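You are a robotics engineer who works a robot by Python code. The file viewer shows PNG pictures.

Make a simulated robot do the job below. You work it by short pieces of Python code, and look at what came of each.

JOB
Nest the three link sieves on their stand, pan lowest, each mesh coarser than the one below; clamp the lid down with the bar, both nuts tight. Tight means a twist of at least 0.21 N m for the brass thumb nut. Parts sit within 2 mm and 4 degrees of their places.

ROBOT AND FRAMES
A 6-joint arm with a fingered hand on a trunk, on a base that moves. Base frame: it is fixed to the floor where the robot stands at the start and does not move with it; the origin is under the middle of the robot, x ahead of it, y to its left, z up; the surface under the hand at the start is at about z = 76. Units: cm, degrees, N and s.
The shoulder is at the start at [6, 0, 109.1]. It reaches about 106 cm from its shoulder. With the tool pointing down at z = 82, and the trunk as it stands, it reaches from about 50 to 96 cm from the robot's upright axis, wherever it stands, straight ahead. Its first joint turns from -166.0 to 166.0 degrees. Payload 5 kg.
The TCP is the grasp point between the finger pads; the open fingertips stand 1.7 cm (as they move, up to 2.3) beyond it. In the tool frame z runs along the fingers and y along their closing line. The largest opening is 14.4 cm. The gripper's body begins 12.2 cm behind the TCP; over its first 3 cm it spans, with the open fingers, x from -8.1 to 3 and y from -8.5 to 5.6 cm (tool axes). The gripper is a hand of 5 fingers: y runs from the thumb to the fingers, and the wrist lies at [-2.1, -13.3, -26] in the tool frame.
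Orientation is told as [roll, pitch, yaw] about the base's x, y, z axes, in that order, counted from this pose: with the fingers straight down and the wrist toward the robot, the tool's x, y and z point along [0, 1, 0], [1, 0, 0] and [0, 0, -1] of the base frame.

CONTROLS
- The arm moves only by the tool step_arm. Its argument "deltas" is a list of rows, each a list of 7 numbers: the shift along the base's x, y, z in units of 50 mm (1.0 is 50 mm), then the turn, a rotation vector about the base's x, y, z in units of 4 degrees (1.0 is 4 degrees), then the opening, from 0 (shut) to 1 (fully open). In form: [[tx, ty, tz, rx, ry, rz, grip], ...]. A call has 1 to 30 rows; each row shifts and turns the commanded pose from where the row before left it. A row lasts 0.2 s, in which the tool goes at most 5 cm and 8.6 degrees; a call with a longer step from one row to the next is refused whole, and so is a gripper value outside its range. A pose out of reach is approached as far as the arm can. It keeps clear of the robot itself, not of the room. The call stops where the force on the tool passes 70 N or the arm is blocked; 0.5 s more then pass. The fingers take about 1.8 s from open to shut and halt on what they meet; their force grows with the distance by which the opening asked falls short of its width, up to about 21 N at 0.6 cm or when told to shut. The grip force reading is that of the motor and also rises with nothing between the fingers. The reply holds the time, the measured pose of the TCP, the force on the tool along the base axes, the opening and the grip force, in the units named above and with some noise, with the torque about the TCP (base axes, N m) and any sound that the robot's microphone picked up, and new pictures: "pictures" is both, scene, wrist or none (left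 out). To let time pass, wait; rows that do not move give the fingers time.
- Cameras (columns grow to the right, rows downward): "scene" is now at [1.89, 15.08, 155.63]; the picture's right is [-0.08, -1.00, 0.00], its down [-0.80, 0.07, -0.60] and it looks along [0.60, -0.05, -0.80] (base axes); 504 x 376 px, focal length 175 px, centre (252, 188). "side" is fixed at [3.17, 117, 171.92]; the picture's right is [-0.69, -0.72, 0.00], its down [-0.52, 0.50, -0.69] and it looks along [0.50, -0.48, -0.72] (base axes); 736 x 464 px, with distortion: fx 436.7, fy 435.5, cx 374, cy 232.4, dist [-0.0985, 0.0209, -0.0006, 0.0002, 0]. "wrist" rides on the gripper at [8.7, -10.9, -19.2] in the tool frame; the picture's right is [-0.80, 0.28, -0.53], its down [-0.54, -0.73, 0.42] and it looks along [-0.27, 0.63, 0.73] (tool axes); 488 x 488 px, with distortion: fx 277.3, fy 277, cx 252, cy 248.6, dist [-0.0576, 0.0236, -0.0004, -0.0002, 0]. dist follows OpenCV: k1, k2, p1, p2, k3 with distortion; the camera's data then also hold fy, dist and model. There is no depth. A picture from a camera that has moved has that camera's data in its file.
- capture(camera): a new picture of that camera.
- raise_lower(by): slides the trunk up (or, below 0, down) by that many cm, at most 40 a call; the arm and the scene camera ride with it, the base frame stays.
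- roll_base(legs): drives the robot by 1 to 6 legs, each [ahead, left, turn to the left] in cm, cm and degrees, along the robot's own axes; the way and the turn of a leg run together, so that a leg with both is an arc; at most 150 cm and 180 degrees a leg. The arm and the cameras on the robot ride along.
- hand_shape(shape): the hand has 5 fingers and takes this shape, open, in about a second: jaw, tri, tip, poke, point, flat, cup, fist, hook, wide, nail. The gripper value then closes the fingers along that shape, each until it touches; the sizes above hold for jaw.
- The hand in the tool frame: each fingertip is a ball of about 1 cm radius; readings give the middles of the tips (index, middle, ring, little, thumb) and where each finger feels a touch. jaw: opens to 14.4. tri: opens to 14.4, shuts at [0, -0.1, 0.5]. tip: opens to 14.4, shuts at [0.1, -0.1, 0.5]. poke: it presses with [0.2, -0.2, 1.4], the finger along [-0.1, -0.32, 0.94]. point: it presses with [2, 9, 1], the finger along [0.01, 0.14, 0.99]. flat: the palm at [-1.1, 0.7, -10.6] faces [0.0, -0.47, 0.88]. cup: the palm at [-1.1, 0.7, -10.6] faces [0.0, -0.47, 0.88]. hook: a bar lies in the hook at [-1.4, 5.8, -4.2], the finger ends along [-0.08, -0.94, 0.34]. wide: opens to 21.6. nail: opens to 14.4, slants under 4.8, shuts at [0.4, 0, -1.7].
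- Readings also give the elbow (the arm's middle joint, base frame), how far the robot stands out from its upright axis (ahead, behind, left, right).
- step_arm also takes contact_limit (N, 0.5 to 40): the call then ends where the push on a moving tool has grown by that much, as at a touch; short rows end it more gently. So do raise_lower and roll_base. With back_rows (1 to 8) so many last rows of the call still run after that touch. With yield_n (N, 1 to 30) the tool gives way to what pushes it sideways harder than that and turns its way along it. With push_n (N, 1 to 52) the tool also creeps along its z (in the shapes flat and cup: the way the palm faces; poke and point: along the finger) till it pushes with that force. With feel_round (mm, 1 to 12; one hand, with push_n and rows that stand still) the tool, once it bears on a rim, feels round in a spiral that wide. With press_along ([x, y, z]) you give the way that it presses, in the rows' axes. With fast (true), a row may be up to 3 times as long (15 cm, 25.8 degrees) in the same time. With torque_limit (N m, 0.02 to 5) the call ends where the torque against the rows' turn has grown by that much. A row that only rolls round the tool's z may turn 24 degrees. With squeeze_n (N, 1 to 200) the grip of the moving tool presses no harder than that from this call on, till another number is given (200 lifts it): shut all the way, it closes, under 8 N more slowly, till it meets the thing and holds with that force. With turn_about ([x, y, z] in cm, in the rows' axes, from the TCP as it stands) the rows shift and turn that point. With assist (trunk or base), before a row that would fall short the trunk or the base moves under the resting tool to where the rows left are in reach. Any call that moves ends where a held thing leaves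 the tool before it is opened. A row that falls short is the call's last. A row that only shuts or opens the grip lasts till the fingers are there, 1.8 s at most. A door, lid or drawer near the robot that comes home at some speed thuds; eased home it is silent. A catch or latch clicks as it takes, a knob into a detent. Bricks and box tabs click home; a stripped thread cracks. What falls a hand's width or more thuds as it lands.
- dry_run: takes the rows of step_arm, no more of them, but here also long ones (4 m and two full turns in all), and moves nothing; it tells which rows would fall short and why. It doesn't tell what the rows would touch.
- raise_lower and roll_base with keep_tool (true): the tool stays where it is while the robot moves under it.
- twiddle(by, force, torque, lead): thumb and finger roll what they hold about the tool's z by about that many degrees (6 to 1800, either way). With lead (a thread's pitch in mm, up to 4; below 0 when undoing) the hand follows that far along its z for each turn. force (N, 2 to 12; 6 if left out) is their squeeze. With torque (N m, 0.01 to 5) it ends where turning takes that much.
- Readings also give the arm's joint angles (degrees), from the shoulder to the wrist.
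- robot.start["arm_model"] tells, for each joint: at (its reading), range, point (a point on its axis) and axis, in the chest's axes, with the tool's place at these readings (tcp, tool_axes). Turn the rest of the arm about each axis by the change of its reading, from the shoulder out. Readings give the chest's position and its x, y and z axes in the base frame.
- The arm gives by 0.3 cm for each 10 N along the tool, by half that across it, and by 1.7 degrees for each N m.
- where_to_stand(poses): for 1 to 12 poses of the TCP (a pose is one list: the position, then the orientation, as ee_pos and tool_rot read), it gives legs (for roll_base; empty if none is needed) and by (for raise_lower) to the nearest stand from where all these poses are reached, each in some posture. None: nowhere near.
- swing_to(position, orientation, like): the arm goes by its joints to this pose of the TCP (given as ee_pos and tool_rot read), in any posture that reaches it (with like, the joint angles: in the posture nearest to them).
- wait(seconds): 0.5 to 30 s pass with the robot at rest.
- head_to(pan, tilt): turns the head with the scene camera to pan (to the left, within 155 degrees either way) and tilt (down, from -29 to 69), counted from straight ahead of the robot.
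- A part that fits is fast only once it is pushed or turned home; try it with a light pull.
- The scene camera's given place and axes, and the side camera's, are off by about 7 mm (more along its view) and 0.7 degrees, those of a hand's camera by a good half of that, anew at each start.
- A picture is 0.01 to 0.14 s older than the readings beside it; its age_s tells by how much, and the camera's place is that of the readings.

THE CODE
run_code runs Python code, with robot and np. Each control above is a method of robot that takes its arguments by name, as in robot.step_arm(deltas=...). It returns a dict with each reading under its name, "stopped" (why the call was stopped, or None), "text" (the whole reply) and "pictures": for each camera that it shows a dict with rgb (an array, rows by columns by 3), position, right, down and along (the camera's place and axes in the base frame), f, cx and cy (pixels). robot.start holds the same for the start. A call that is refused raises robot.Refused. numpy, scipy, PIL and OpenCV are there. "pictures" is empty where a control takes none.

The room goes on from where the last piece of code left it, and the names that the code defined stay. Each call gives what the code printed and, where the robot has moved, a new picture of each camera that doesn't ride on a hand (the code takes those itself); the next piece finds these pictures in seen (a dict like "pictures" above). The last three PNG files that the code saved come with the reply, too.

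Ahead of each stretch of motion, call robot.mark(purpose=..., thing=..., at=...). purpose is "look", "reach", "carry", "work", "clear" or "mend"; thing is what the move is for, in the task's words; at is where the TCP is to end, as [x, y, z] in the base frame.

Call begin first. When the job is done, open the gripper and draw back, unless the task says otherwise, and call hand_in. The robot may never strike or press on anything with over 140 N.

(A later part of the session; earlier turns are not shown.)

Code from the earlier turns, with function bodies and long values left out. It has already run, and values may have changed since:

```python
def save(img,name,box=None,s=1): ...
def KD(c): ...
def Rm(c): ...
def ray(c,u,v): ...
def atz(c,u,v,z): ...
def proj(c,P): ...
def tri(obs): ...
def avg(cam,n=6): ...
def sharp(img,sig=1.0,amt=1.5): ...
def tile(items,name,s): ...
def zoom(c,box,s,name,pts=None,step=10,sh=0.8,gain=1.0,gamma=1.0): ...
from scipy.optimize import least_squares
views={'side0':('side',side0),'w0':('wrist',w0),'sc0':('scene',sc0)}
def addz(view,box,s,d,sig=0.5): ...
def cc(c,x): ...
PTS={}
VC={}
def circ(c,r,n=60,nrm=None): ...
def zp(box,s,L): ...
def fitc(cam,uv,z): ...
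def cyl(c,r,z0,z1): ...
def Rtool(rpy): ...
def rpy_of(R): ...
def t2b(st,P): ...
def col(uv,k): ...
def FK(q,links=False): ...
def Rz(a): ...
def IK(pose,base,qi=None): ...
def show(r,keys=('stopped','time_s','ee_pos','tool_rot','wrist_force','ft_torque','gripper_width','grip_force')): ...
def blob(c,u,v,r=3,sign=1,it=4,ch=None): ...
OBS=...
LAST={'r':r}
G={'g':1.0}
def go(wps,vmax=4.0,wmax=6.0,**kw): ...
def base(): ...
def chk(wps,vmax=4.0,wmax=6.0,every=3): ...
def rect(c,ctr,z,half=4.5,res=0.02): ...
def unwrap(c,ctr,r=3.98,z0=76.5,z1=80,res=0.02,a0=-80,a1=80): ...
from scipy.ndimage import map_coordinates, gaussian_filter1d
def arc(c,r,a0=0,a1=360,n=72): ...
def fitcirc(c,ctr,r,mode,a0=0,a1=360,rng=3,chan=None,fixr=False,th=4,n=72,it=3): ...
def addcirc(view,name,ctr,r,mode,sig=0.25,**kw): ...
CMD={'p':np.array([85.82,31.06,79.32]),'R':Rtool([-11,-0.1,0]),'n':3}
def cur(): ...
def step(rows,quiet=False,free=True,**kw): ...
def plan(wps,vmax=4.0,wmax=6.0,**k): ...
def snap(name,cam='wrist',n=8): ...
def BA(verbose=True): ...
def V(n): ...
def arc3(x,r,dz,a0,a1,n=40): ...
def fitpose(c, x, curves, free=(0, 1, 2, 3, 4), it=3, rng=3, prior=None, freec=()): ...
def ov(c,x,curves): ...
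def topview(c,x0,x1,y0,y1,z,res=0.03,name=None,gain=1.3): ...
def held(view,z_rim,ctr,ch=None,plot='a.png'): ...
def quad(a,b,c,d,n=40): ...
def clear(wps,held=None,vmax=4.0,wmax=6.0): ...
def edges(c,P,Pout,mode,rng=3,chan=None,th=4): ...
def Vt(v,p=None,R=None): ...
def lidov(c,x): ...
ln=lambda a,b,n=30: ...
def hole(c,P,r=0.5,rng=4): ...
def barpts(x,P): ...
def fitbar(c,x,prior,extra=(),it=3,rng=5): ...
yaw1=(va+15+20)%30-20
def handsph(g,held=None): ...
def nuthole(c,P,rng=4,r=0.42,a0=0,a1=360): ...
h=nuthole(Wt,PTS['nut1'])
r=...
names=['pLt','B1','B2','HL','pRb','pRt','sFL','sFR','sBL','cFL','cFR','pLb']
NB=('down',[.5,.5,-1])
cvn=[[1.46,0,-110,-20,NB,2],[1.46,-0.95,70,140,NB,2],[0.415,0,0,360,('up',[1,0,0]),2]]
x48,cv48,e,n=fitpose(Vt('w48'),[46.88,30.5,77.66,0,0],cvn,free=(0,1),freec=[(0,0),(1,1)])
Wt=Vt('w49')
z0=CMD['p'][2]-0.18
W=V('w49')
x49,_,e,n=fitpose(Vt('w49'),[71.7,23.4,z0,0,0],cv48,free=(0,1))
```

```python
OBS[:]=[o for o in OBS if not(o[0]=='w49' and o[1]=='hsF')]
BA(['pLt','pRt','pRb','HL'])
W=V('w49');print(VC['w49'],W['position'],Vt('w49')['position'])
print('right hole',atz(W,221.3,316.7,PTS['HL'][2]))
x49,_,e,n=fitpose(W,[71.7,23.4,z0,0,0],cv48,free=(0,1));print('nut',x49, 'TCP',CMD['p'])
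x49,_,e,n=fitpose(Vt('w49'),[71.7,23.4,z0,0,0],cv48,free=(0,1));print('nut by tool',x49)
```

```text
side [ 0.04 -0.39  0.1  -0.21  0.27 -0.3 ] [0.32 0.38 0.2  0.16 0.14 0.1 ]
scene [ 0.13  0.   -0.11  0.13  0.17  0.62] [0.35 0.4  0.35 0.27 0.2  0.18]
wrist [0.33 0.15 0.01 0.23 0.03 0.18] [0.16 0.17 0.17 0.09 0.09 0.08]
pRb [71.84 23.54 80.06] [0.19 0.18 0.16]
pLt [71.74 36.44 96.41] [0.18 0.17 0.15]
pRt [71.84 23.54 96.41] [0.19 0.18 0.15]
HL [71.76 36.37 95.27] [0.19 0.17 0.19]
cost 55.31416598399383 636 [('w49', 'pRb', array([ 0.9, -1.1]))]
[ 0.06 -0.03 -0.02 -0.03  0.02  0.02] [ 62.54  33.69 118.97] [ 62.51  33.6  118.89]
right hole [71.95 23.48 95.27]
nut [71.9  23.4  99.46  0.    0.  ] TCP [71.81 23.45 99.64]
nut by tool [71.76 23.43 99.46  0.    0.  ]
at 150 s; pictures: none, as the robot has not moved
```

```python
robot.mark(purpose='carry',thing='brass thumb nut',at=[71.8,23.53,98.0])
r=go([([71.80,23.53,98.7],[0,0,-10]),[71.80,23.53,97.2]],vmax=0.22,contact_limit=3)
print(r['text'])
W=snap('w50');S=snap('s50','side',16);C=snap('sc50','scene',16)
Wt=Vt('w50');x,_,e,n=fitpose(Wt,[71.8,23.5,CMD['p'][2]-.18,0,0],cv48,free=(0,1,3,4));print(x,e,n,(x[:3]-CMD['p'])@CMD['R'])
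zoom(W,(195,265,285,350),10,'a.png',gamma=0.7)
save(np.hstack([zoom(S,(420,112,462,154),16,None,gamma=0.8),zoom(C,(345,93,380,128),19.2,None,gamma=0.8)]),'c.png')
```

```text
{'stopped': "stopped in row 10: the force on the tool changed by as much as was asked; the commanded pose now lies on the row's line, as far along as the tool got", 'time_s': 152.9, 'ee_pos': [71.85, 23.42, 98.3], 'tool_rot': [-0.1, -0.3, -10.3], 'wrist_force': [-0.4, -0.3, 0.1], 'ft_torque': [-0.01, -0.01, 0.0], 'gripper_width': 2.69, 'grip_force': 7.6}
  dev [ 0.05 -0.11  1.1 ] [-0.15 -0.28 -0.3 ] est [71.85 23.42 98.3 ] [ -0.1  -0.3 -10.3] {'touch': [[-0.18, 1.35, 0.5], None, None, None, [-0.23, -1.68, 0.41]]}
time_s: 152.9
ee_pos: [71.85, 23.42, 98.3]
tool_rot: [-0.1, -0.3, -10.3]
wrist_force: [-0.4, -0.3, 0.1]
ft_torque: [-0.01, -0.01, 0.0]
gripper_width: 2.69
grip_force: 7.6
shape: tip
fingertips: [[0.03, 2.1, 0.49], [-1.18, -0.28, -8.43], [-3.53, -0.6, -9.29], [-5.35, -0.85, -10.0], [-0.16, -2.44, 0.5]]
touch: [[-0.18, 1.35, 0.5], -, -, -, [-0.23, -1.68, 0.41]]
joint angles: [36.0, 19.8, 0.0, 71.3, 0.3, 65.1, -48.5]
elbow: [24.56, 47.78, 121.3]
joints allow a turn about the tool's z of: [110.0, -50.0]
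trunk travel left (down, up): [-30.1, 28.9]
robot x, y, heading: [5.59, 56.63, 0.5]
stands out: [71.9, 31.9, 31.9, 43.3]
chest position: [5.82, 56.61, 89.25]
chest axes: [[0.9999, 0.0124, -0.0009], [-0.0124, 0.9999, 0.0005], [0.001, -0.0005, 1.0]]
head pan, tilt: [-4.8, 53.2]
stopped in row 10: the force on the tool changed by as much as was asked; the commanded pose now lies on the row's line, as far along as the tool got
[71.82 23.34 98.12  0.72  0.49] 0.009 [22, 17, 90] [-0.09 -0.02  0.18]
at 153 s; pictures: scene, side, a.png, c.png
```

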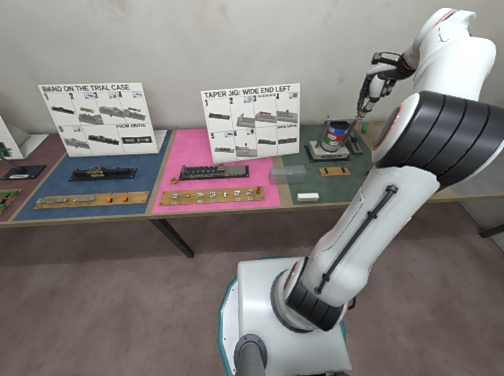

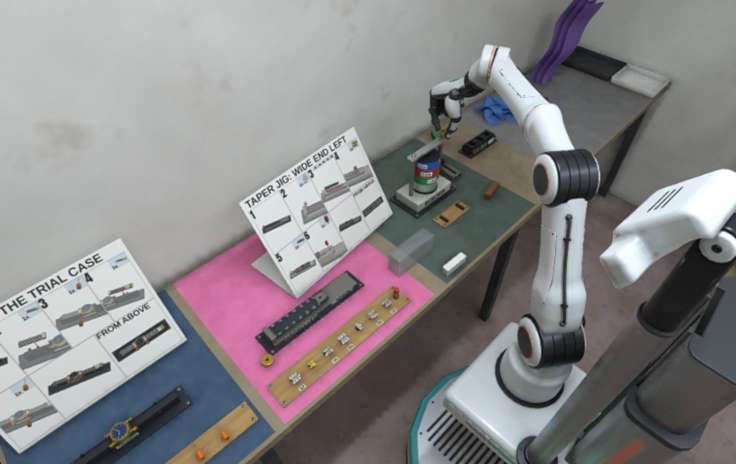

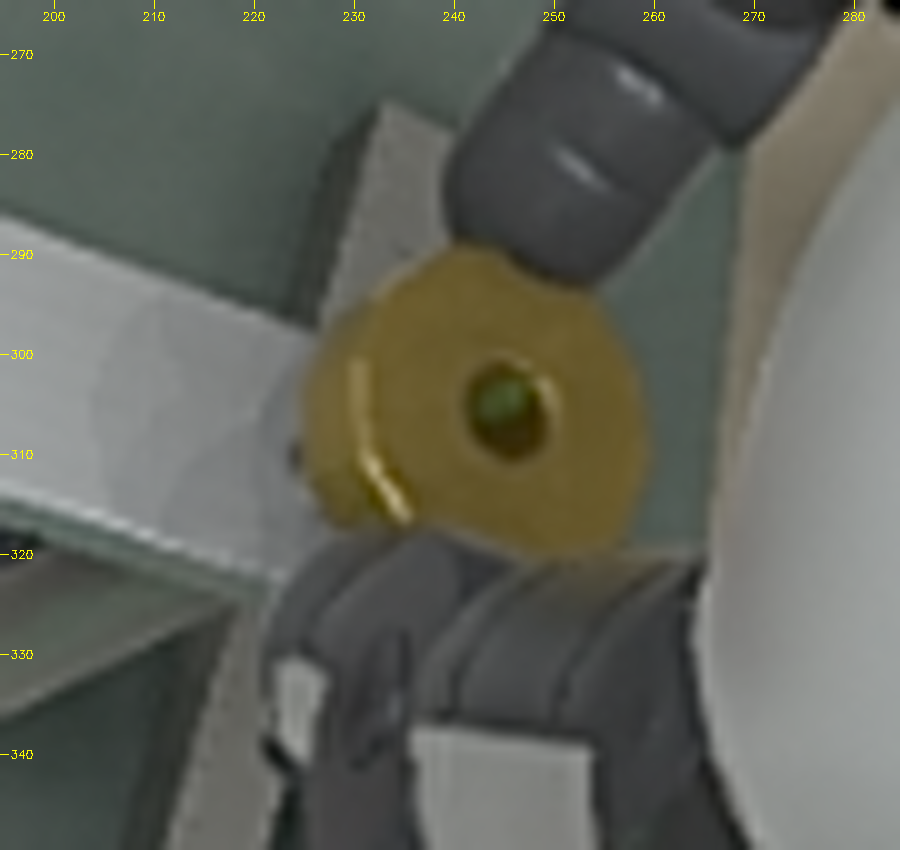

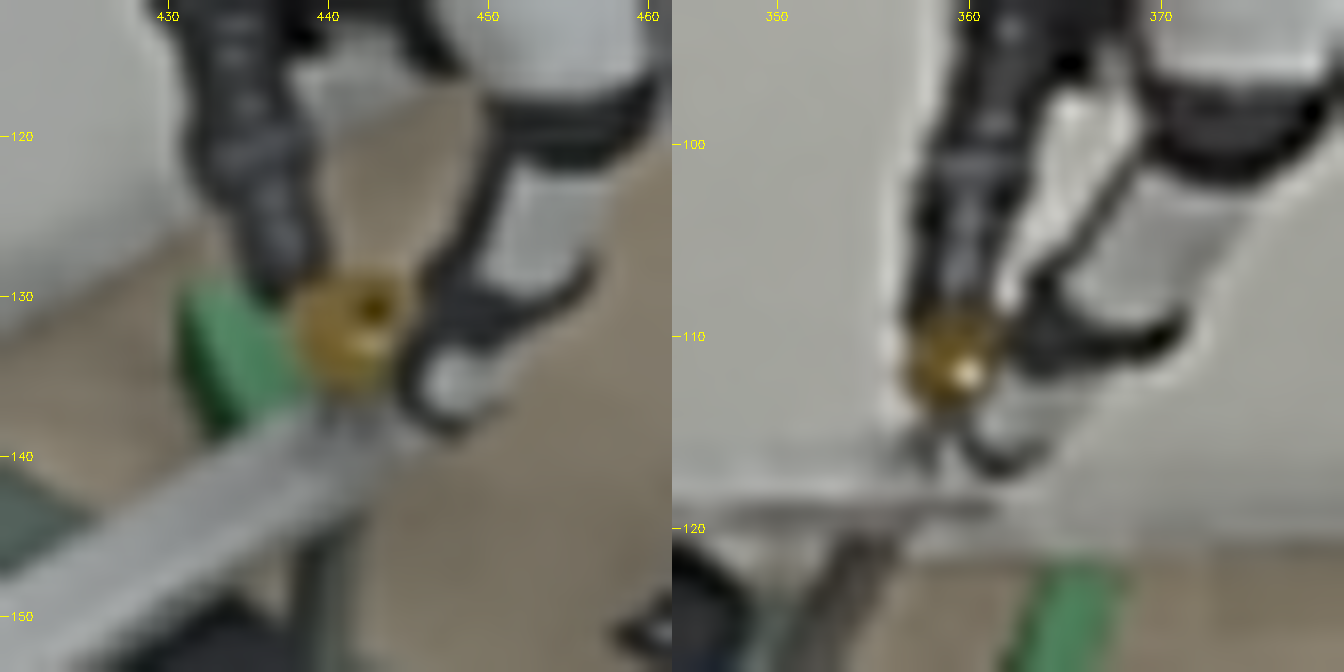

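```python
robot.mark(purpose='work',thing='brass thumb nut',at=[71.83,23.47,98.1])
rows=[[0,0,0,0,0,0,0]]*2+[[0,0,0,0,0,-k/4,0] for k in(3,6,8,8,8,8,6,3)]+[[0,0,0,0,0,0,0]]*2
r=step(rows,push_n=3,turn_about=[-0.06,-0.06,0]);print(r['text'])
W=snap('w51');S=snap('s51','side',16);C=snap('sc51','scene',16)
zoom(W,(175,245,295,365),8,'a.png',gamma=0.7)
save(np.hstack([zoom(S,(420,112,462,154),16,None,gamma=0.8),zoom(C,(345,93,380,128),19.2,None,gamma=0.8)]),'c.png')
```

```text
{'stopped': None, 'time_s': 155.7, 'ee_pos': [71.78, 23.45, 97.52], 'tool_rot': [-0.4, -0.2, -60.3], 'wrist_force': [0.2, 1.5, 0.5], 'ft_torque': [0.02, -0.04, 0.0], 'gripper_width': 2.75, 'grip_force': 8.0}
  dev [-0.07  0.03 -0.78] [-0.06  0.31 -0.  ] est [71.78 23.45 97.52] [ -0.4  -0.2 -60.3] {'mean force': [0.02, 0.86, -0.68], 'touch': [[-0.14, 1.38, 0.49], None, None, None, [0.07, -1.67, 0.38]]}
time_s: 155.7
ee_pos: [71.78, 23.45, 97.52]
tool_rot: [-0.4, -0.2, -60.3]
wrist_force: [0.2, 1.5, 0.5]
mean force: [0.02, 0.86, -0.68]
ft_torque: [0.02, -0.04, 0.0]
gripper_width: 2.75
grip_force: 8.0
shape: tip
fingertips: [[0.03, 2.1, 0.49], [-1.18, -0.28, -8.43], [-3.53, -0.6, -9.29], [-5.35, -0.85, -10.0], [0.04, -2.48, 0.42]]
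touch: [[-0.14, 1.38, 0.49], -, -, -, [0.07, -1.67, 0.38]]
joint angles: [24.3, 19.0, 0.0, 73.5, -44.3, 69.2, 25.1]
elbow: [25.58, 50.71, 121.61]
joints allow a turn about the tool's z of: [60.0, -100.0]
trunk travel left (down, up): [-30.1, 28.9]
robot x, y, heading: [5.59, 56.63, 0.5]
stands out: [71.3, 31.9, 31.9, 41.3]
chest position: [5.84, 56.64, 89.25]
chest axes: [[0.9999, 0.0125, -0.0011], [-0.0125, 0.9999, 0.0002], [0.0011, -0.0002, 1.0]]
head pan, tilt: [-4.8, 53.2]
at 156 s; pictures: scene, side, a.png, c.png
```

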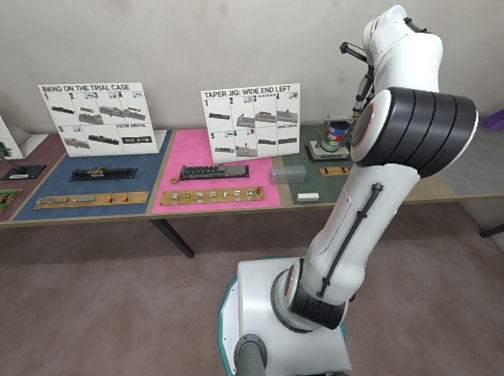

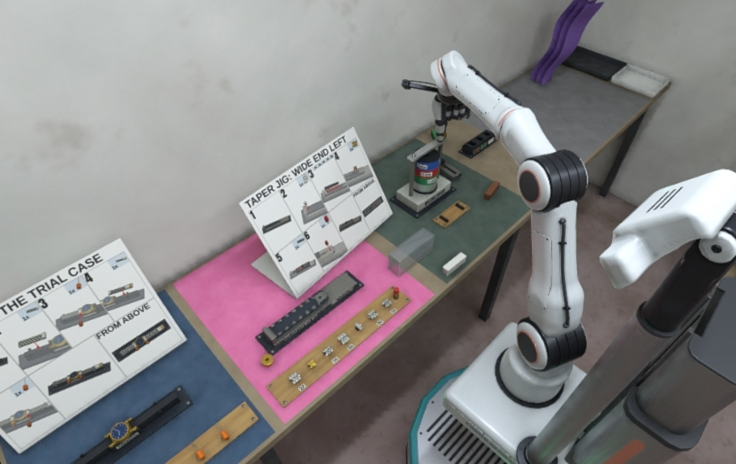

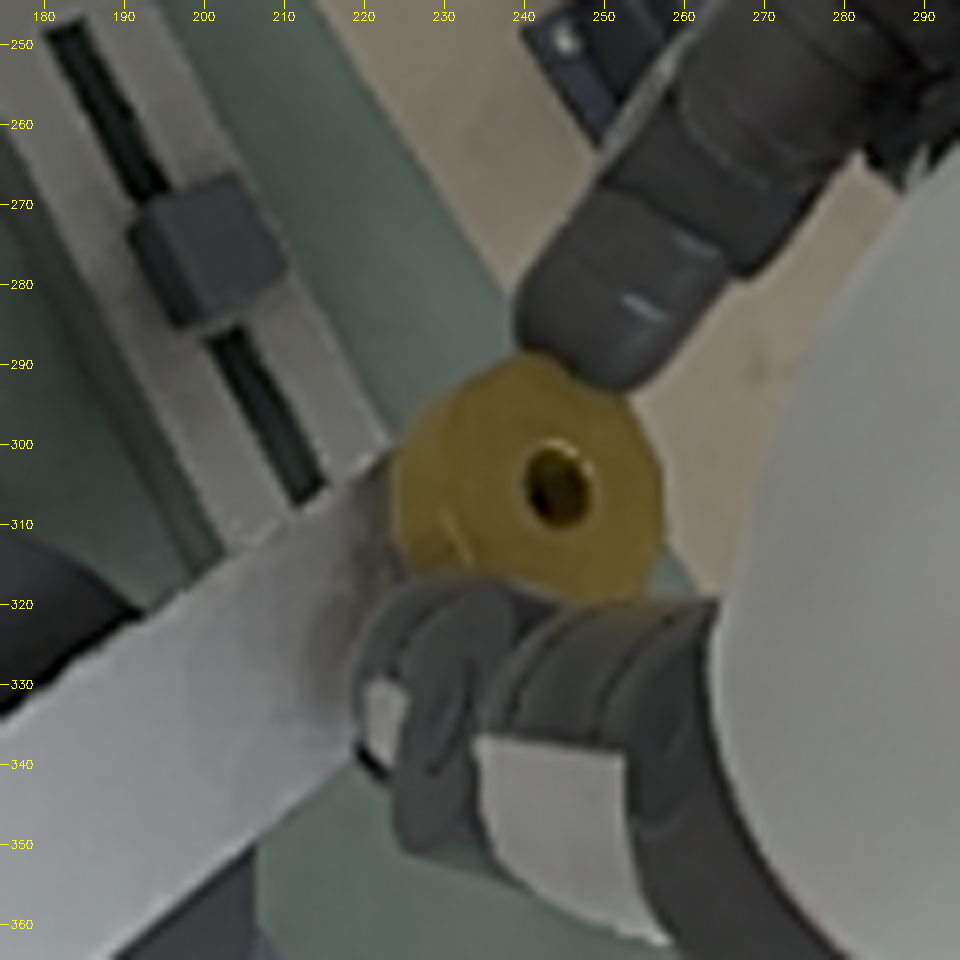

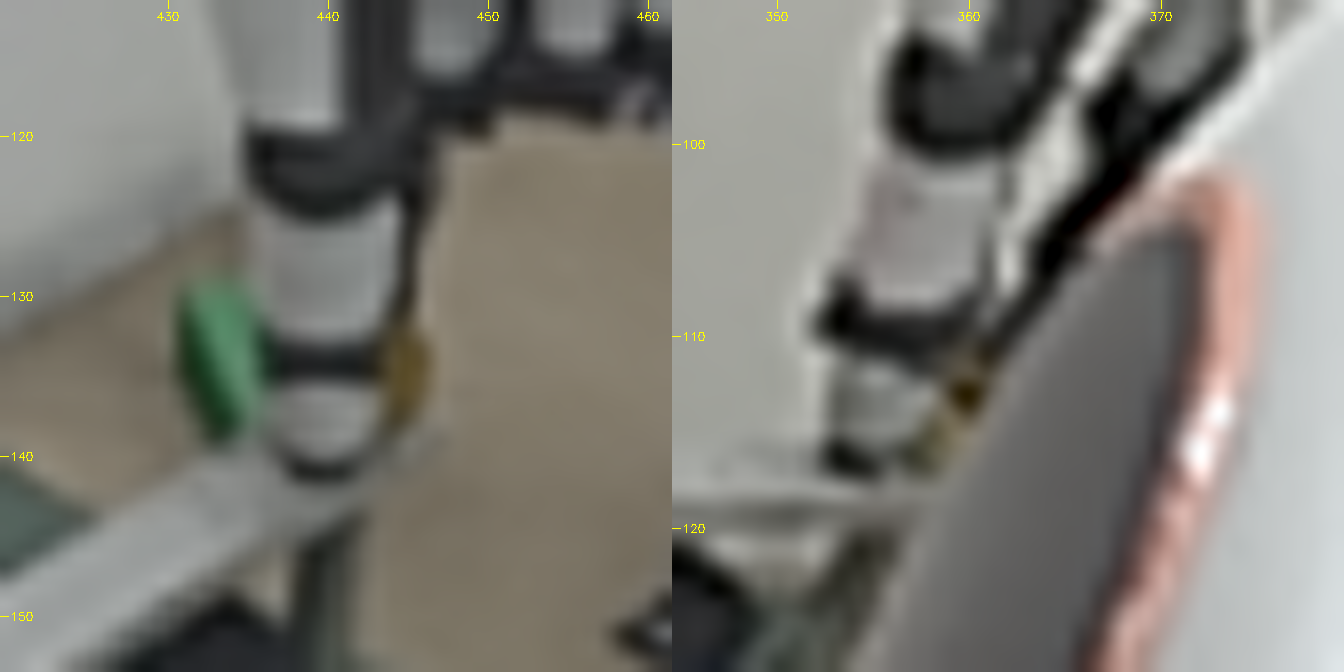

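```python
r=step([[0,0.002,-0.02,0,0,0,0]]*7,contact_limit=2.5)
print(r['text'])
```

```text
{'stopped': "stopped in row 4: the force on the tool changed by as much as was asked; the commanded pose now lies on the row's line, as far along as the tool got", 'time_s': 157.1, 'ee_pos': [71.84, 23.57, 97.28], 'tool_rot': [-0.5, -0.3, -60.1], 'wrist_force': [2.9, 2.3, -1.2], 'ft_torque': [0.01, 0.03, -0.03], 'gripper_width': 2.76, 'grip_force': 7.3}
  dev [0.06 0.05 0.46] [-0.14  0.04  0.2 ] est [71.84 23.57 97.28] [ -0.5  -0.3 -60.1] {'touch': [[-0.17, 1.41, 0.44], None, None, None, [-0.01, -1.62, 0.39]]}
time_s: 157.1
ee_pos: [71.84, 23.57, 97.28]
tool_rot: [-0.5, -0.3, -60.1]
wrist_force: [2.9, 2.3, -1.2]
ft_torque: [0.01, 0.03, -0.03]
gripper_width: 2.76
grip_force: 7.3
shape: tip
fingertips: [[0.08, 2.1, 0.52], [-1.18, -0.28, -8.43], [-3.53, -0.6, -9.29], [-5.35, -0.85, -10.0], [0.04, -2.48, 0.42]]
touch: [[-0.17, 1.41, 0.44], -, -, -, [-0.01, -1.62, 0.39]]
joint angles: [24.2, 18.9, 0.0, 73.8, -44.2, 68.9, 25.3]
elbow: [25.58, 50.71, 121.61]
joints allow a turn about the tool's z of: [60.0, -100.0]
trunk travel left (down, up): [-30.1, 28.9]
robot x, y, heading: [5.59, 56.63, 0.5]
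stands out: [71.3, 31.9, 31.9, 41.2]
chest position: [5.87, 56.64, 89.25]
chest axes: [[0.9999, 0.0124, -0.0014], [-0.0124, 0.9999, 0.0003], [0.0014, -0.0002, 1.0]]
head pan, tilt: [-4.8, 53.2]
stopped in row 4: the force on the tool changed by as much as was asked; the commanded pose now lies on the row's line, as far along as the tool got
at 157 s; pictures: scene, side
```

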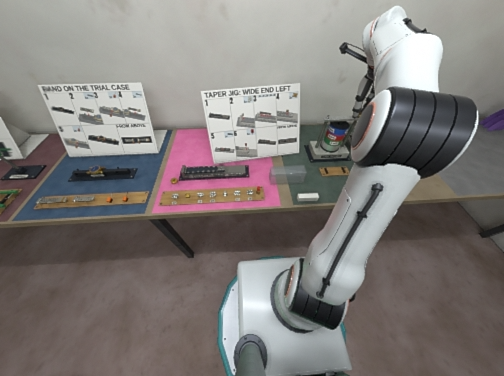

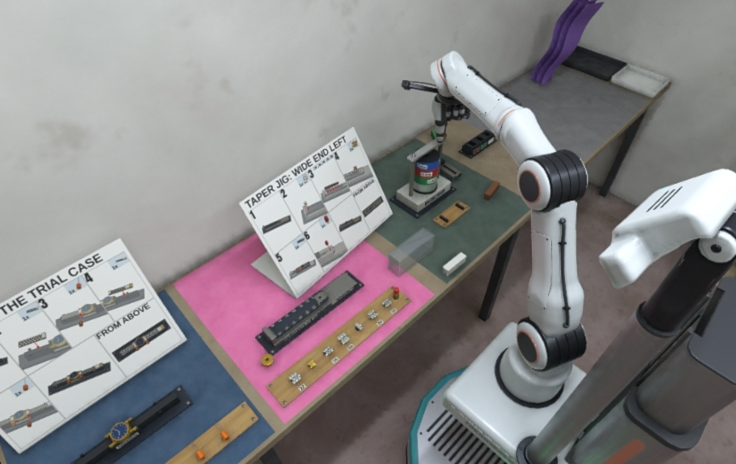

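```python
r=step([[0.012,0.01,-0.005,0,0,0,0]]+[[0,0,0,0,0,0,0]]*2)
W=snap('w52');S=snap('s52','side',16)
r=robot.twiddle(by=360,force=6,torque=0.08,lead=1.25);LAST['r']=r;print(r['text'])
def sync(r):
    LAST['r']=r;CMD.update(p=np.array(r['ee_pos'],float),R=Rtool(r['tool_rot']),n=1);G['g']=r['gripper_width']/14.4
sync(r)
W=snap('w53');S=snap('s53','side',16)
save(np.hstack([zoom(V(v),(190,255,285,355),7,None,gamma=0.7) for v in('w52','w53')]),'a.png')
save(np.hstack([zoom(V(v),(400,120,455,170),13,None,gamma=0.8) for v in('s52','s53')]),'c.png')
```

```text
{'stopped': None, 'time_s': 157.7, 'ee_pos': [71.86, 23.57, 97.3], 'tool_rot': [-0.3, -0.1, -60.2], 'wrist_force': [1.4, 1.1, -2.1], 'ft_torque': [0.0, -0.01, 0.0], 'gripper_width': 2.76, 'grip_force': 8.2}
  dev [-0.04 -0.05  0.05] [ 0.27 -0.07 -0.1 ] est [71.88 23.59 97.28] [ -0.4   -0.2  -60.15] {'mean force': [1.89, 1.58, -1.72], 'touch': [[-0.19, 1.41, 0.47], None, None, None, [-0.02, -1.54, 0.38]]}
time_s: 178.2
ee_pos: [71.91, 23.52, 97.23]
tool_rot: [-0.4, -0.1, -60.2]
wrist_force: [0.4, -0.4, 0.1]
ft_torque: [0.01, -0.03, -0.02]
gripper_width: 3.13
grip_force: 0.1
shape: tip
fingertips: [[0.83, 2.43, 0.49], [-1.3, -0.47, -7.27], [-3.59, -0.93, -8.4], [-5.2, -0.98, -9.23], [-0.82, -2.74, 0.49]]
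joint angles: [24.2, 19.0, 0.0, 73.7, -44.3, 68.9, 25.3]
elbow: [25.54, 50.69, 121.39]
trunk travel left (down, up): [-30.1, 28.9]
robot x, y, heading: [5.59, 56.63, 0.5]
stands out: [71.3, 31.9, 31.9, 41.3]
chest position: [5.84, 56.63, 89.25]
chest axes: [[0.9999, 0.0124, -0.0011], [-0.0124, 0.9999, 0.0004], [0.0011, -0.0003, 1.0]]
head pan, tilt: [-4.8, 53.2]
fingers rolled: 360.0
strokes: 10
at 178 s; pictures: scene, side, a.png, c.png
```

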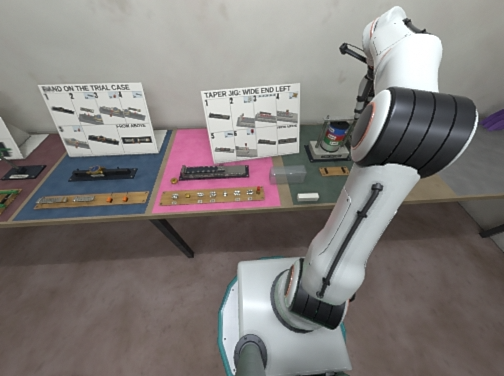

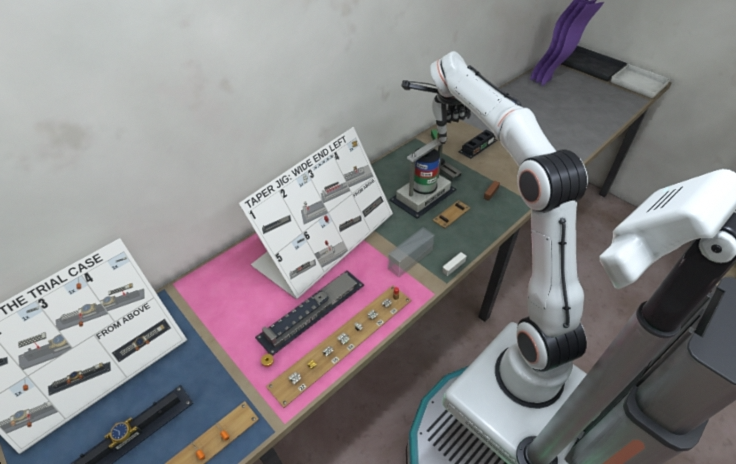

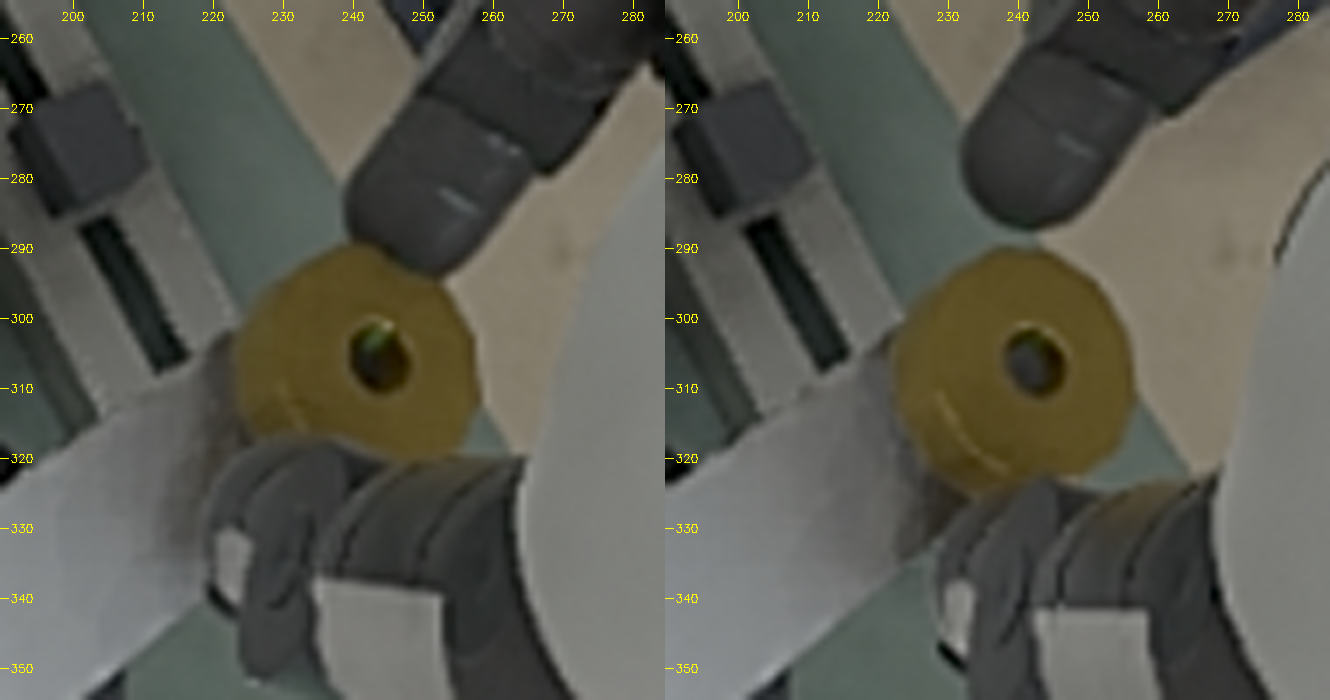

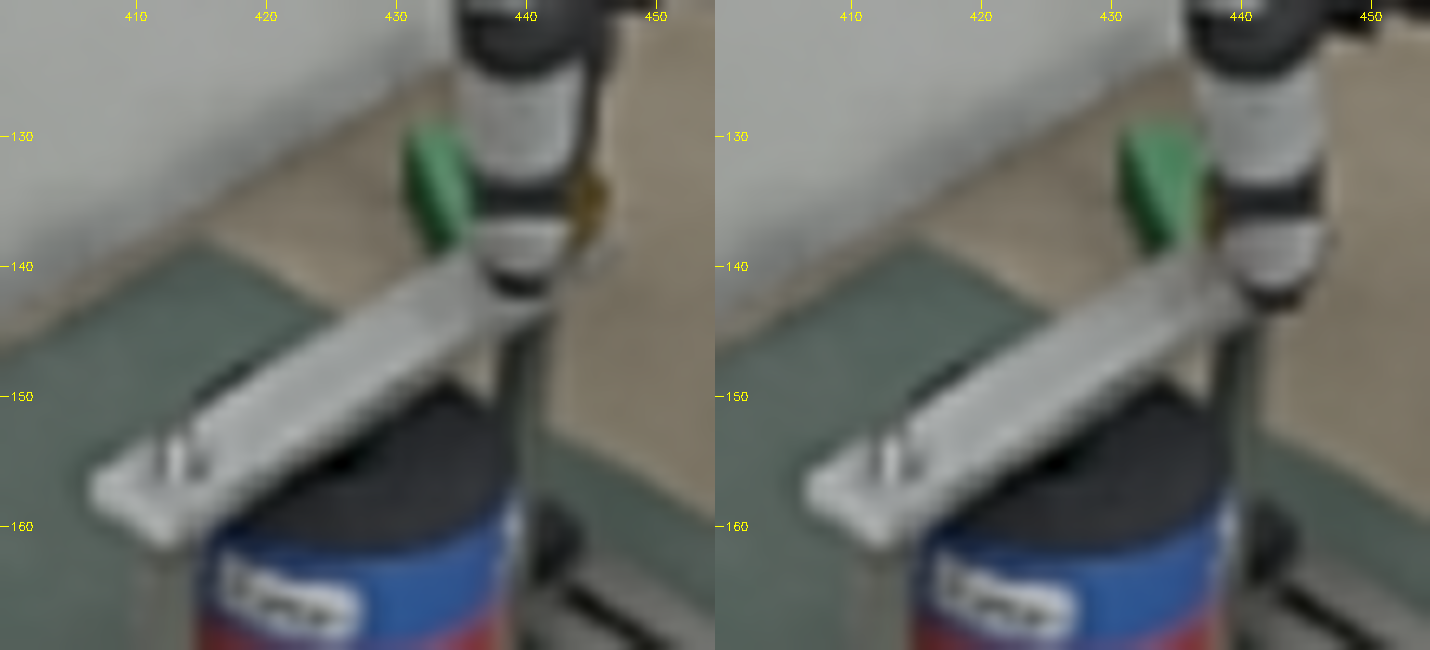

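```python
def nutz(v,xy=(71.88,23.5)):
    c=Vt(v);x,_,e,n=fitpose(c,[xy[0],xy[1],c['tool'][0][2]-0.3,0,0],[cv48[0],cv48[2]],free=(0,1,2),prior={0:(xy[0],.01),1:(xy[1],.01)},rng=4);return x,e
print(nutz('w52'),nutz('w53'))
r=robot.twiddle(by=360,force=6,torque=0.08,lead=1.25);sync(r);print(r['text'])
W=snap('w54');S=snap('s54','side',16);print(nutz('w54'))
save(np.hstack([zoom(V(v),(190,255,285,355),7,None,gamma=0.7) for v in('w53','w54')]),'a.png')
save(np.hstack([zoom(V(v),(400,120,455,170),13,None,gamma=0.8) for v in('s53','s54')]),'c.png')
```

```text
(array([71.82, 23.5 , 96.8 ,  0.  ,  0.  ]), 0.01) (array([71.87, 23.5 , 96.66,  0.  ,  0.  ]), 0.011)
time_s: 185.5
ee_pos: [71.91, 23.54, 97.22]
tool_rot: [-0.4, -0.1, -60.2]
wrist_force: [-0.2, -0.5, 0.5]
mean force: [-0.73, 0.73, 0.3]
ft_torque: [0.0, 0.01, -0.01]
gripper_width: 3.08
grip_force: 0.1
shape: tip
fingertips: [[0.16, 2.46, 0.58], [-1.25, -0.41, -7.3], [-3.54, -0.86, -8.3], [-5.15, -1.01, -9.31], [0.0, -2.93, 0.44]]
joint angles: [24.2, 19.0, 0.0, 73.7, -44.3, 68.9, 25.4]
elbow: [25.65, 50.61, 121.32]
trunk travel left (down, up): [-30.1, 28.9]
robot x, y, heading: [5.58, 56.63, 0.5]
stands out: [71.4, 31.9, 31.9, 41.3]
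chest position: [5.83, 56.63, 89.25]
chest axes: [[0.9999, 0.0124, -0.0011], [-0.0124, 0.9999, 0.0004], [0.0011, -0.0003, 1.0]]
head pan, tilt: [-4.8, 53.2]
fingers rolled: 73.0
strokes: 2
stopped: the twist at the wrist rose to the torque asked for
(array([71.87, 23.5 , 96.65,  0.  ,  0.  ]), 0.01)
at 185 s; pictures: scene, side, a.png, c.png
```

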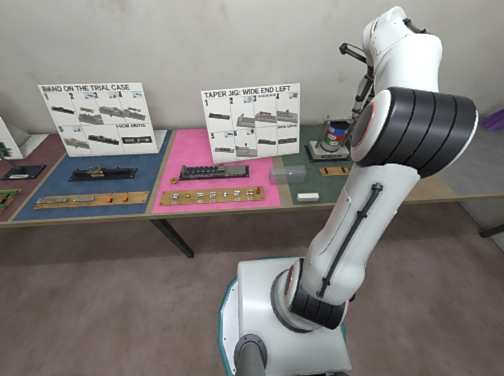

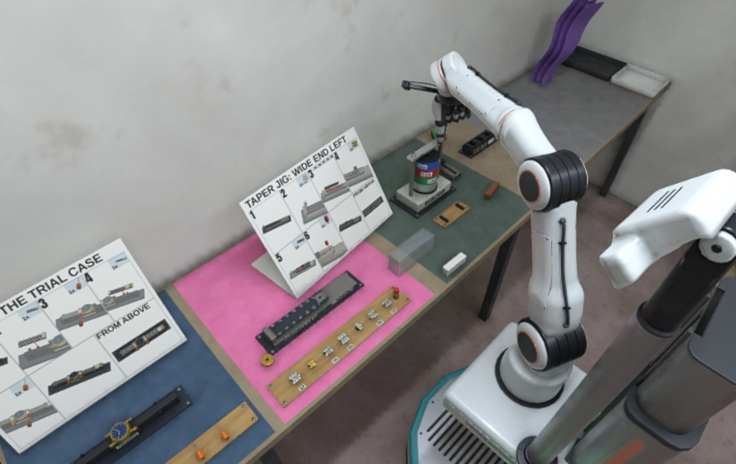

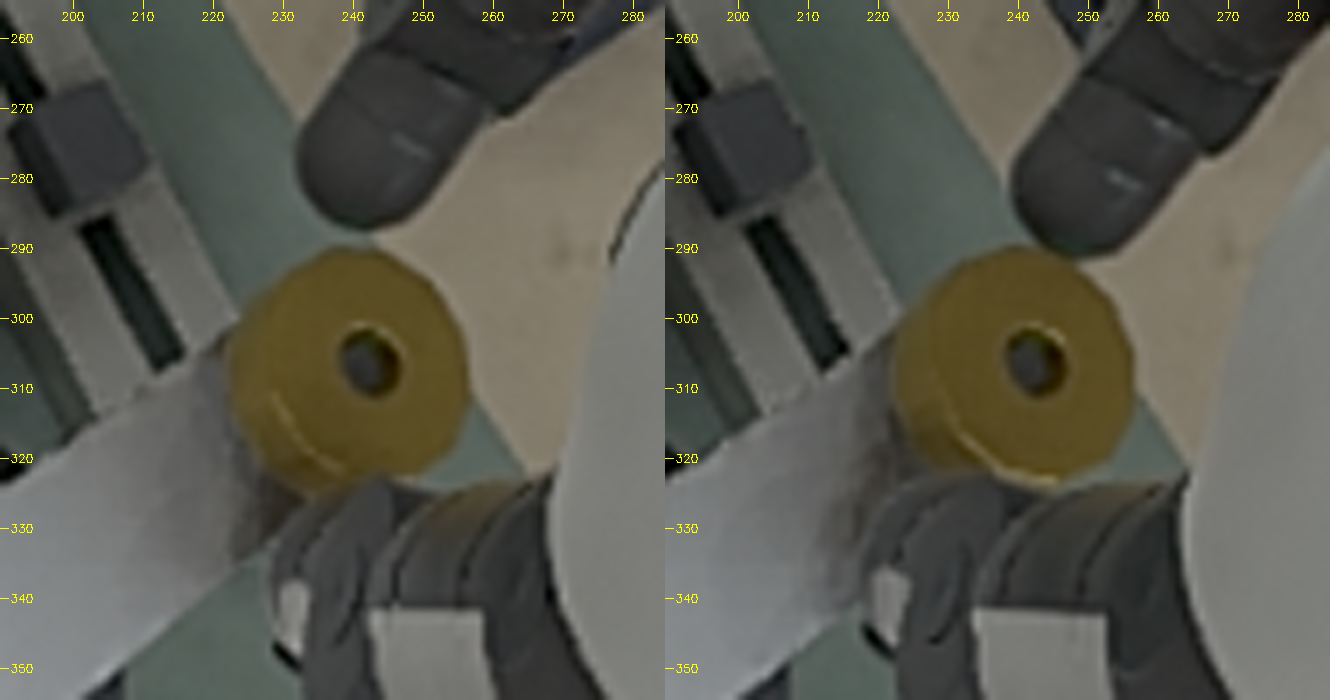

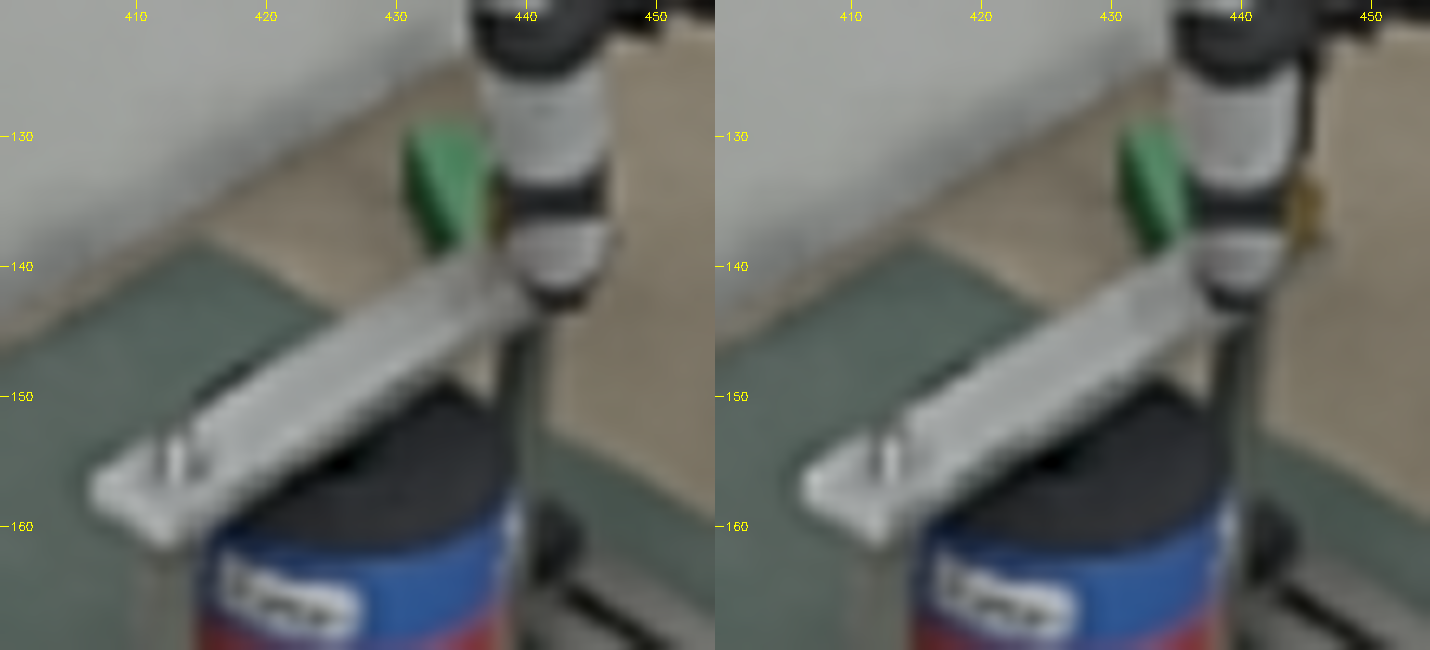

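```python
robot.mark(purpose='work',thing='brass thumb nut',at=[71.9,23.52,96.88])
r=go([([71.9,23.52,97.22],[-0.3,0,-45],0.29),([71.9,23.52,97.1],[0,0,-22],0.29),([71.9,23.52,96.88],[0,0,-8],0.28)],wmax=7.5,vmax=1)
W=snap('w55');print(nutz('w55'))
r=robot.twiddle(by=180,force=12,torque=0.28,lead=1.25);sync(r);print(r['text'])
W=snap('w56');S=snap('s56','side',16);print(nutz('w56'))
save(np.hstack([zoom(V(v),(190,255,285,355),7,None,gamma=0.7) for v in('w55','w56')]),'a.png')
zoom(S,(400,120,460,180),13,'c.png',gamma=0.8)
```

```text
{'stopped': None, 'time_s': 187.8, 'ee_pos': [71.95, 23.38, 96.8], 'tool_rot': [-0.1, 0.1, -8.0], 'wrist_force': [-1.1, 0.1, 0.1], 'ft_torque': [0.0, 0.02, -0.03], 'gripper_width': 3.87, 'grip_force': 0.0}
  dev [ 0.05 -0.14 -0.08] [-0.09  0.11  0.  ] est [71.93 23.45 96.84] [-0.05  0.05 -8.  ] {}
(array([71.73, 23.79, 97.08,  0.  ,  0.  ]), 0.009)
time_s: 202.8
ee_pos: [71.81, 23.3, 96.86]
tool_rot: [0.0, 0.2, -7.9]
wrist_force: [0.2, -0.4, 0.5]
mean force: [-0.46, -0.15, 0.27]
ft_torque: [0.0, 0.0, -0.02]
gripper_width: 3.09
grip_force: 0.1
shape: tip
fingertips: [[0.69, 2.52, 0.62], [-1.23, -0.4, -7.2], [-3.45, -0.89, -8.34], [-5.15, -1.06, -9.2], [-0.86, -2.64, 0.5]]
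joint angles: [36.4, 20.8, 0.0, 71.8, 2.1, 65.0, -52.0]
elbow: [25.14, 47.16, 120.99]
trunk travel left (down, up): [-30.1, 28.9]
robot x, y, heading: [5.59, 56.63, 0.5]
stands out: [72.2, 31.9, 31.9, 43.3]
chest position: [5.83, 56.61, 89.25]
chest axes: [[0.9999, 0.0124, -0.001], [-0.0124, 0.9999, 0.0006], [0.001, -0.0006, 1.0]]
head pan, tilt: [-4.8, 53.2]
fingers rolled: 183.0
strokes: 6
(array([71.51, 23.76, 97.37,  0.  ,  0.  ]), 0.011)
at 203 s; pictures: scene, side, a.png, c.png
```

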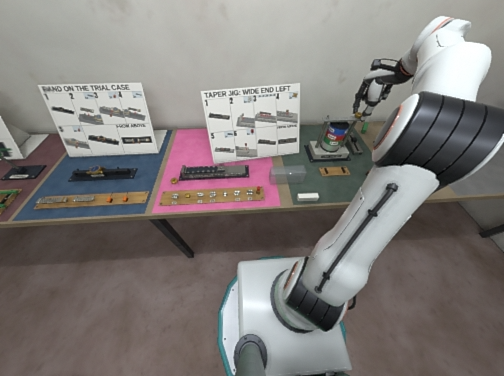

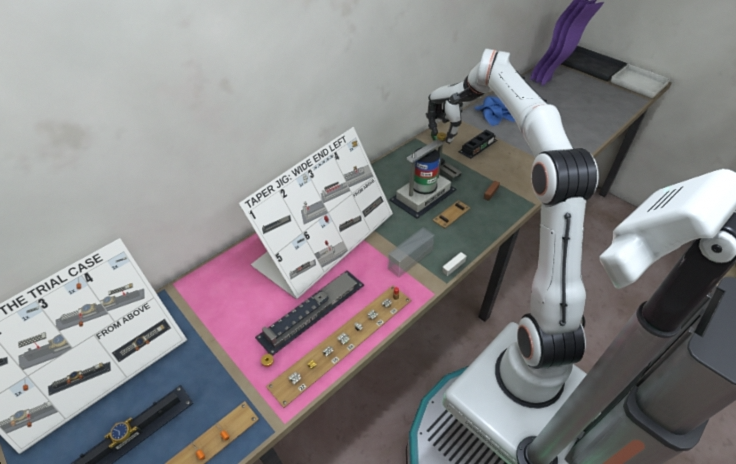

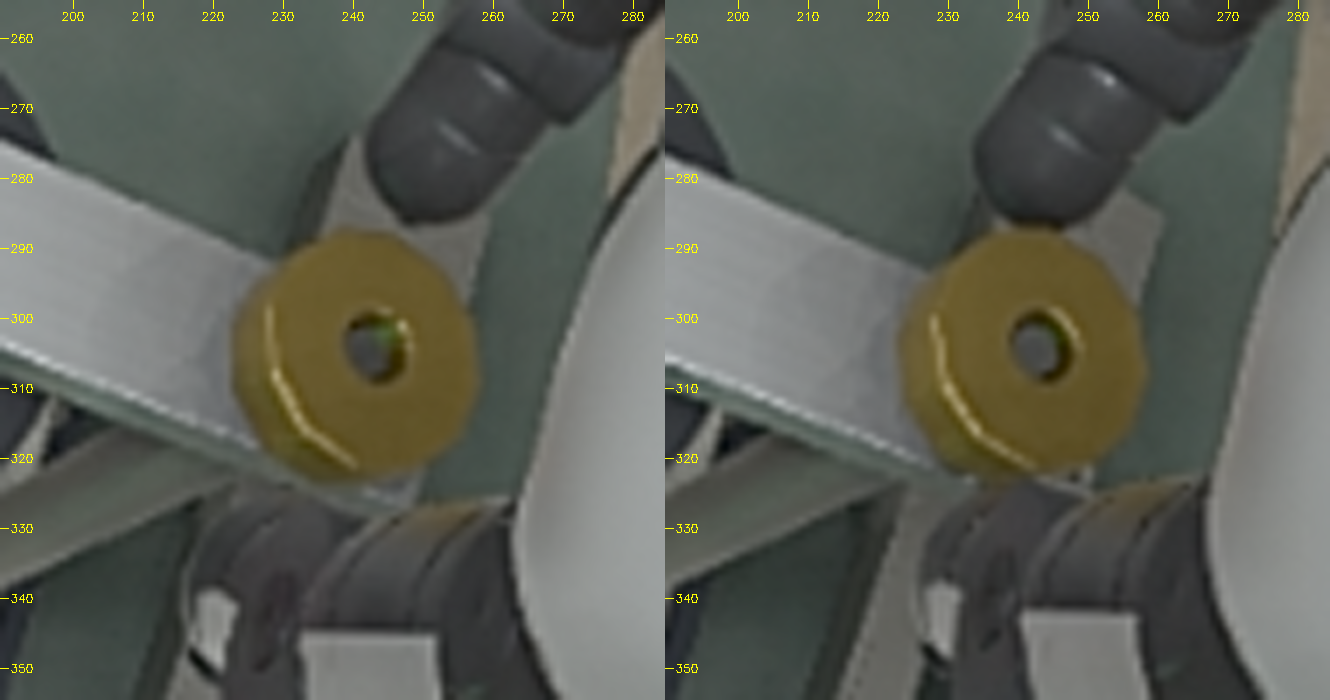

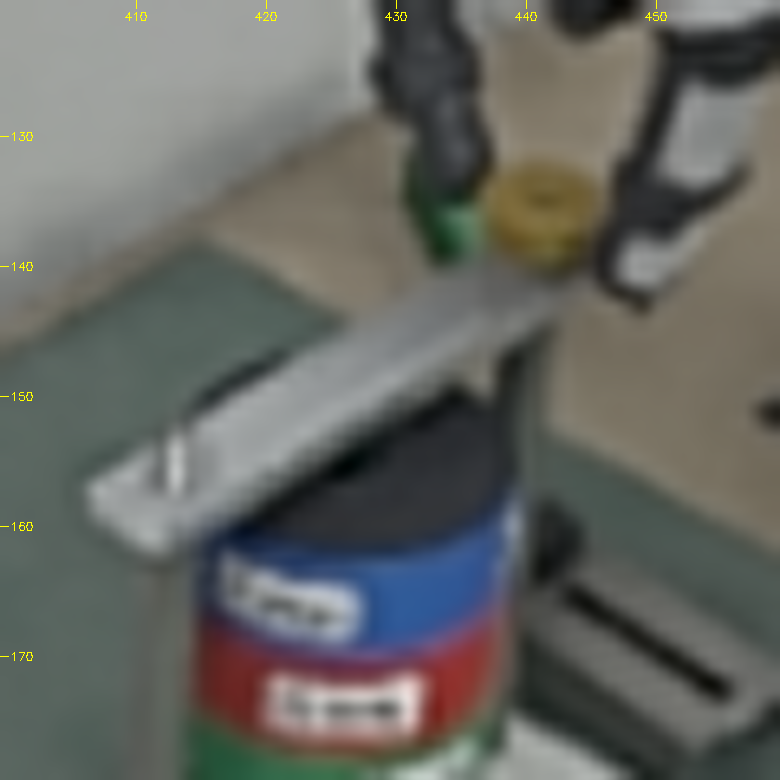

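```python
def reg(a,b,box):
    A=views[a][1]['rgb'].mean(2).astype(np.float32);Bb=views[b][1]['rgb'].mean(2).astype(np.float32)
    x0,y0,x1,y1=box;yy,xx=np.mgrid[y0:y1,x0:x1].astype(float);T=A[y0:y1,x0:x1]
    f=lambda p:(p[2]*map_coordinates(Bb,[yy+p[1],xx+p[0]],order=3)+p[3]-T).ravel()
    s=least_squares(f,[0,0,1,0],diff_step=None,x_scale=[1,1,.1,10]);return s.x[:2],round(float(np.std(s.fun)),1)
for v in('s49','s50','s52','s53','s54','s56'): print(v,'bar end',reg('s45',v,(403,153,411,161)),'mid',reg('s45',v,(417,149,426,158)),'lid',reg('s45',v,(418,158,436,166)))
print('w55->56 bg',reg('w55','w56',(100,340,180,400)),'stud',reg('w55','w56',(50,215,90,260)))
for v in('w49','w50','w55','w56'):
    c=Vt(v);out=[]
    for xe in(70.5,72.95):
        P=ln([xe,34.5,95.27],[xe+.1,26,95.27],24);uv,ok=edges(c,P,P+[0.1*np.sign(xe-71.7),0,0],'down',5,None,3)
        Q=np.array([atz(c,u,w_,95.27) for u,w_ in uv[ok]]);k=np.polyfit(Q[:,1],Q[:,0],1);out.append(np.polyval(k,[36.4,23.5]))
    print(v,out,fitcirc(c,[71.8,29.95,92.1],4.0,'up',a0=130,a1=215,fixr=True)[:3])
save(np.hstack([zoom(V(v),(40,190,290,400),2.9,None,gamma=0.7,step=20) for v in('w55','w56')]),'a.png')
```

```text
s49 bar end (array([ 0.  , -0.01]), 1.7) mid (array([-0.01, -0.05]), 2.0) lid (array([ 0., -0.]), 1.8)
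s50 bar end (array([ 0.  , -0.04]), 1.6) mid (array([-0.  , -0.03]), 2.1) lid (array([0.  , 0.01]), 1.4)
s52 bar end (array([-0.,  0.]), 2.0) mid (array([0.  , 0.01]), 3.0) lid (array([0.01, 0.05]), 1.8)
s53 bar end (array([ 0.  , -0.03]), 2.1) mid (array([-0.02,  0.07]), 3.3) lid (array([0.02, 0.04]), 1.7)
s54 bar end (array([-0.03, -0.12]), 6.4) mid (array([0., 0.]), 7.6) lid (array([-0.01, -0.26]), 3.5)
s56 bar end (array([0., 0.]), 10.5) mid (array([-0.01,  0.64]), 4.2) lid (array([0.12, 0.06]), 3.0)
w55->56 bg (array([ 0.81, -0.19]), 3.1) stud (array([-0.64,  1.46]), 7.5)
w49 [array([70.35, 70.61]), array([72.76, 73.03])] (array([71.89, 29.82, 92.1 ]), 4.0, 0.015)
w50 [array([70.58, 70.8 ]), array([73.  , 73.23])] (array([72.  , 30.03, 92.1 ]), 4.0, 0.055)
w55 [array([70.71, 70.69]), array([73.1 , 73.18])] (array([71.99, 30.15, 92.1 ]), 4.0, 0.032)
w56 [array([70.44, 70.47]), array([72.84, 72.88])] (array([71.96, 29.73, 92.1 ]), 4.0, 0.022)
at 203 s; pictures: a.png
```

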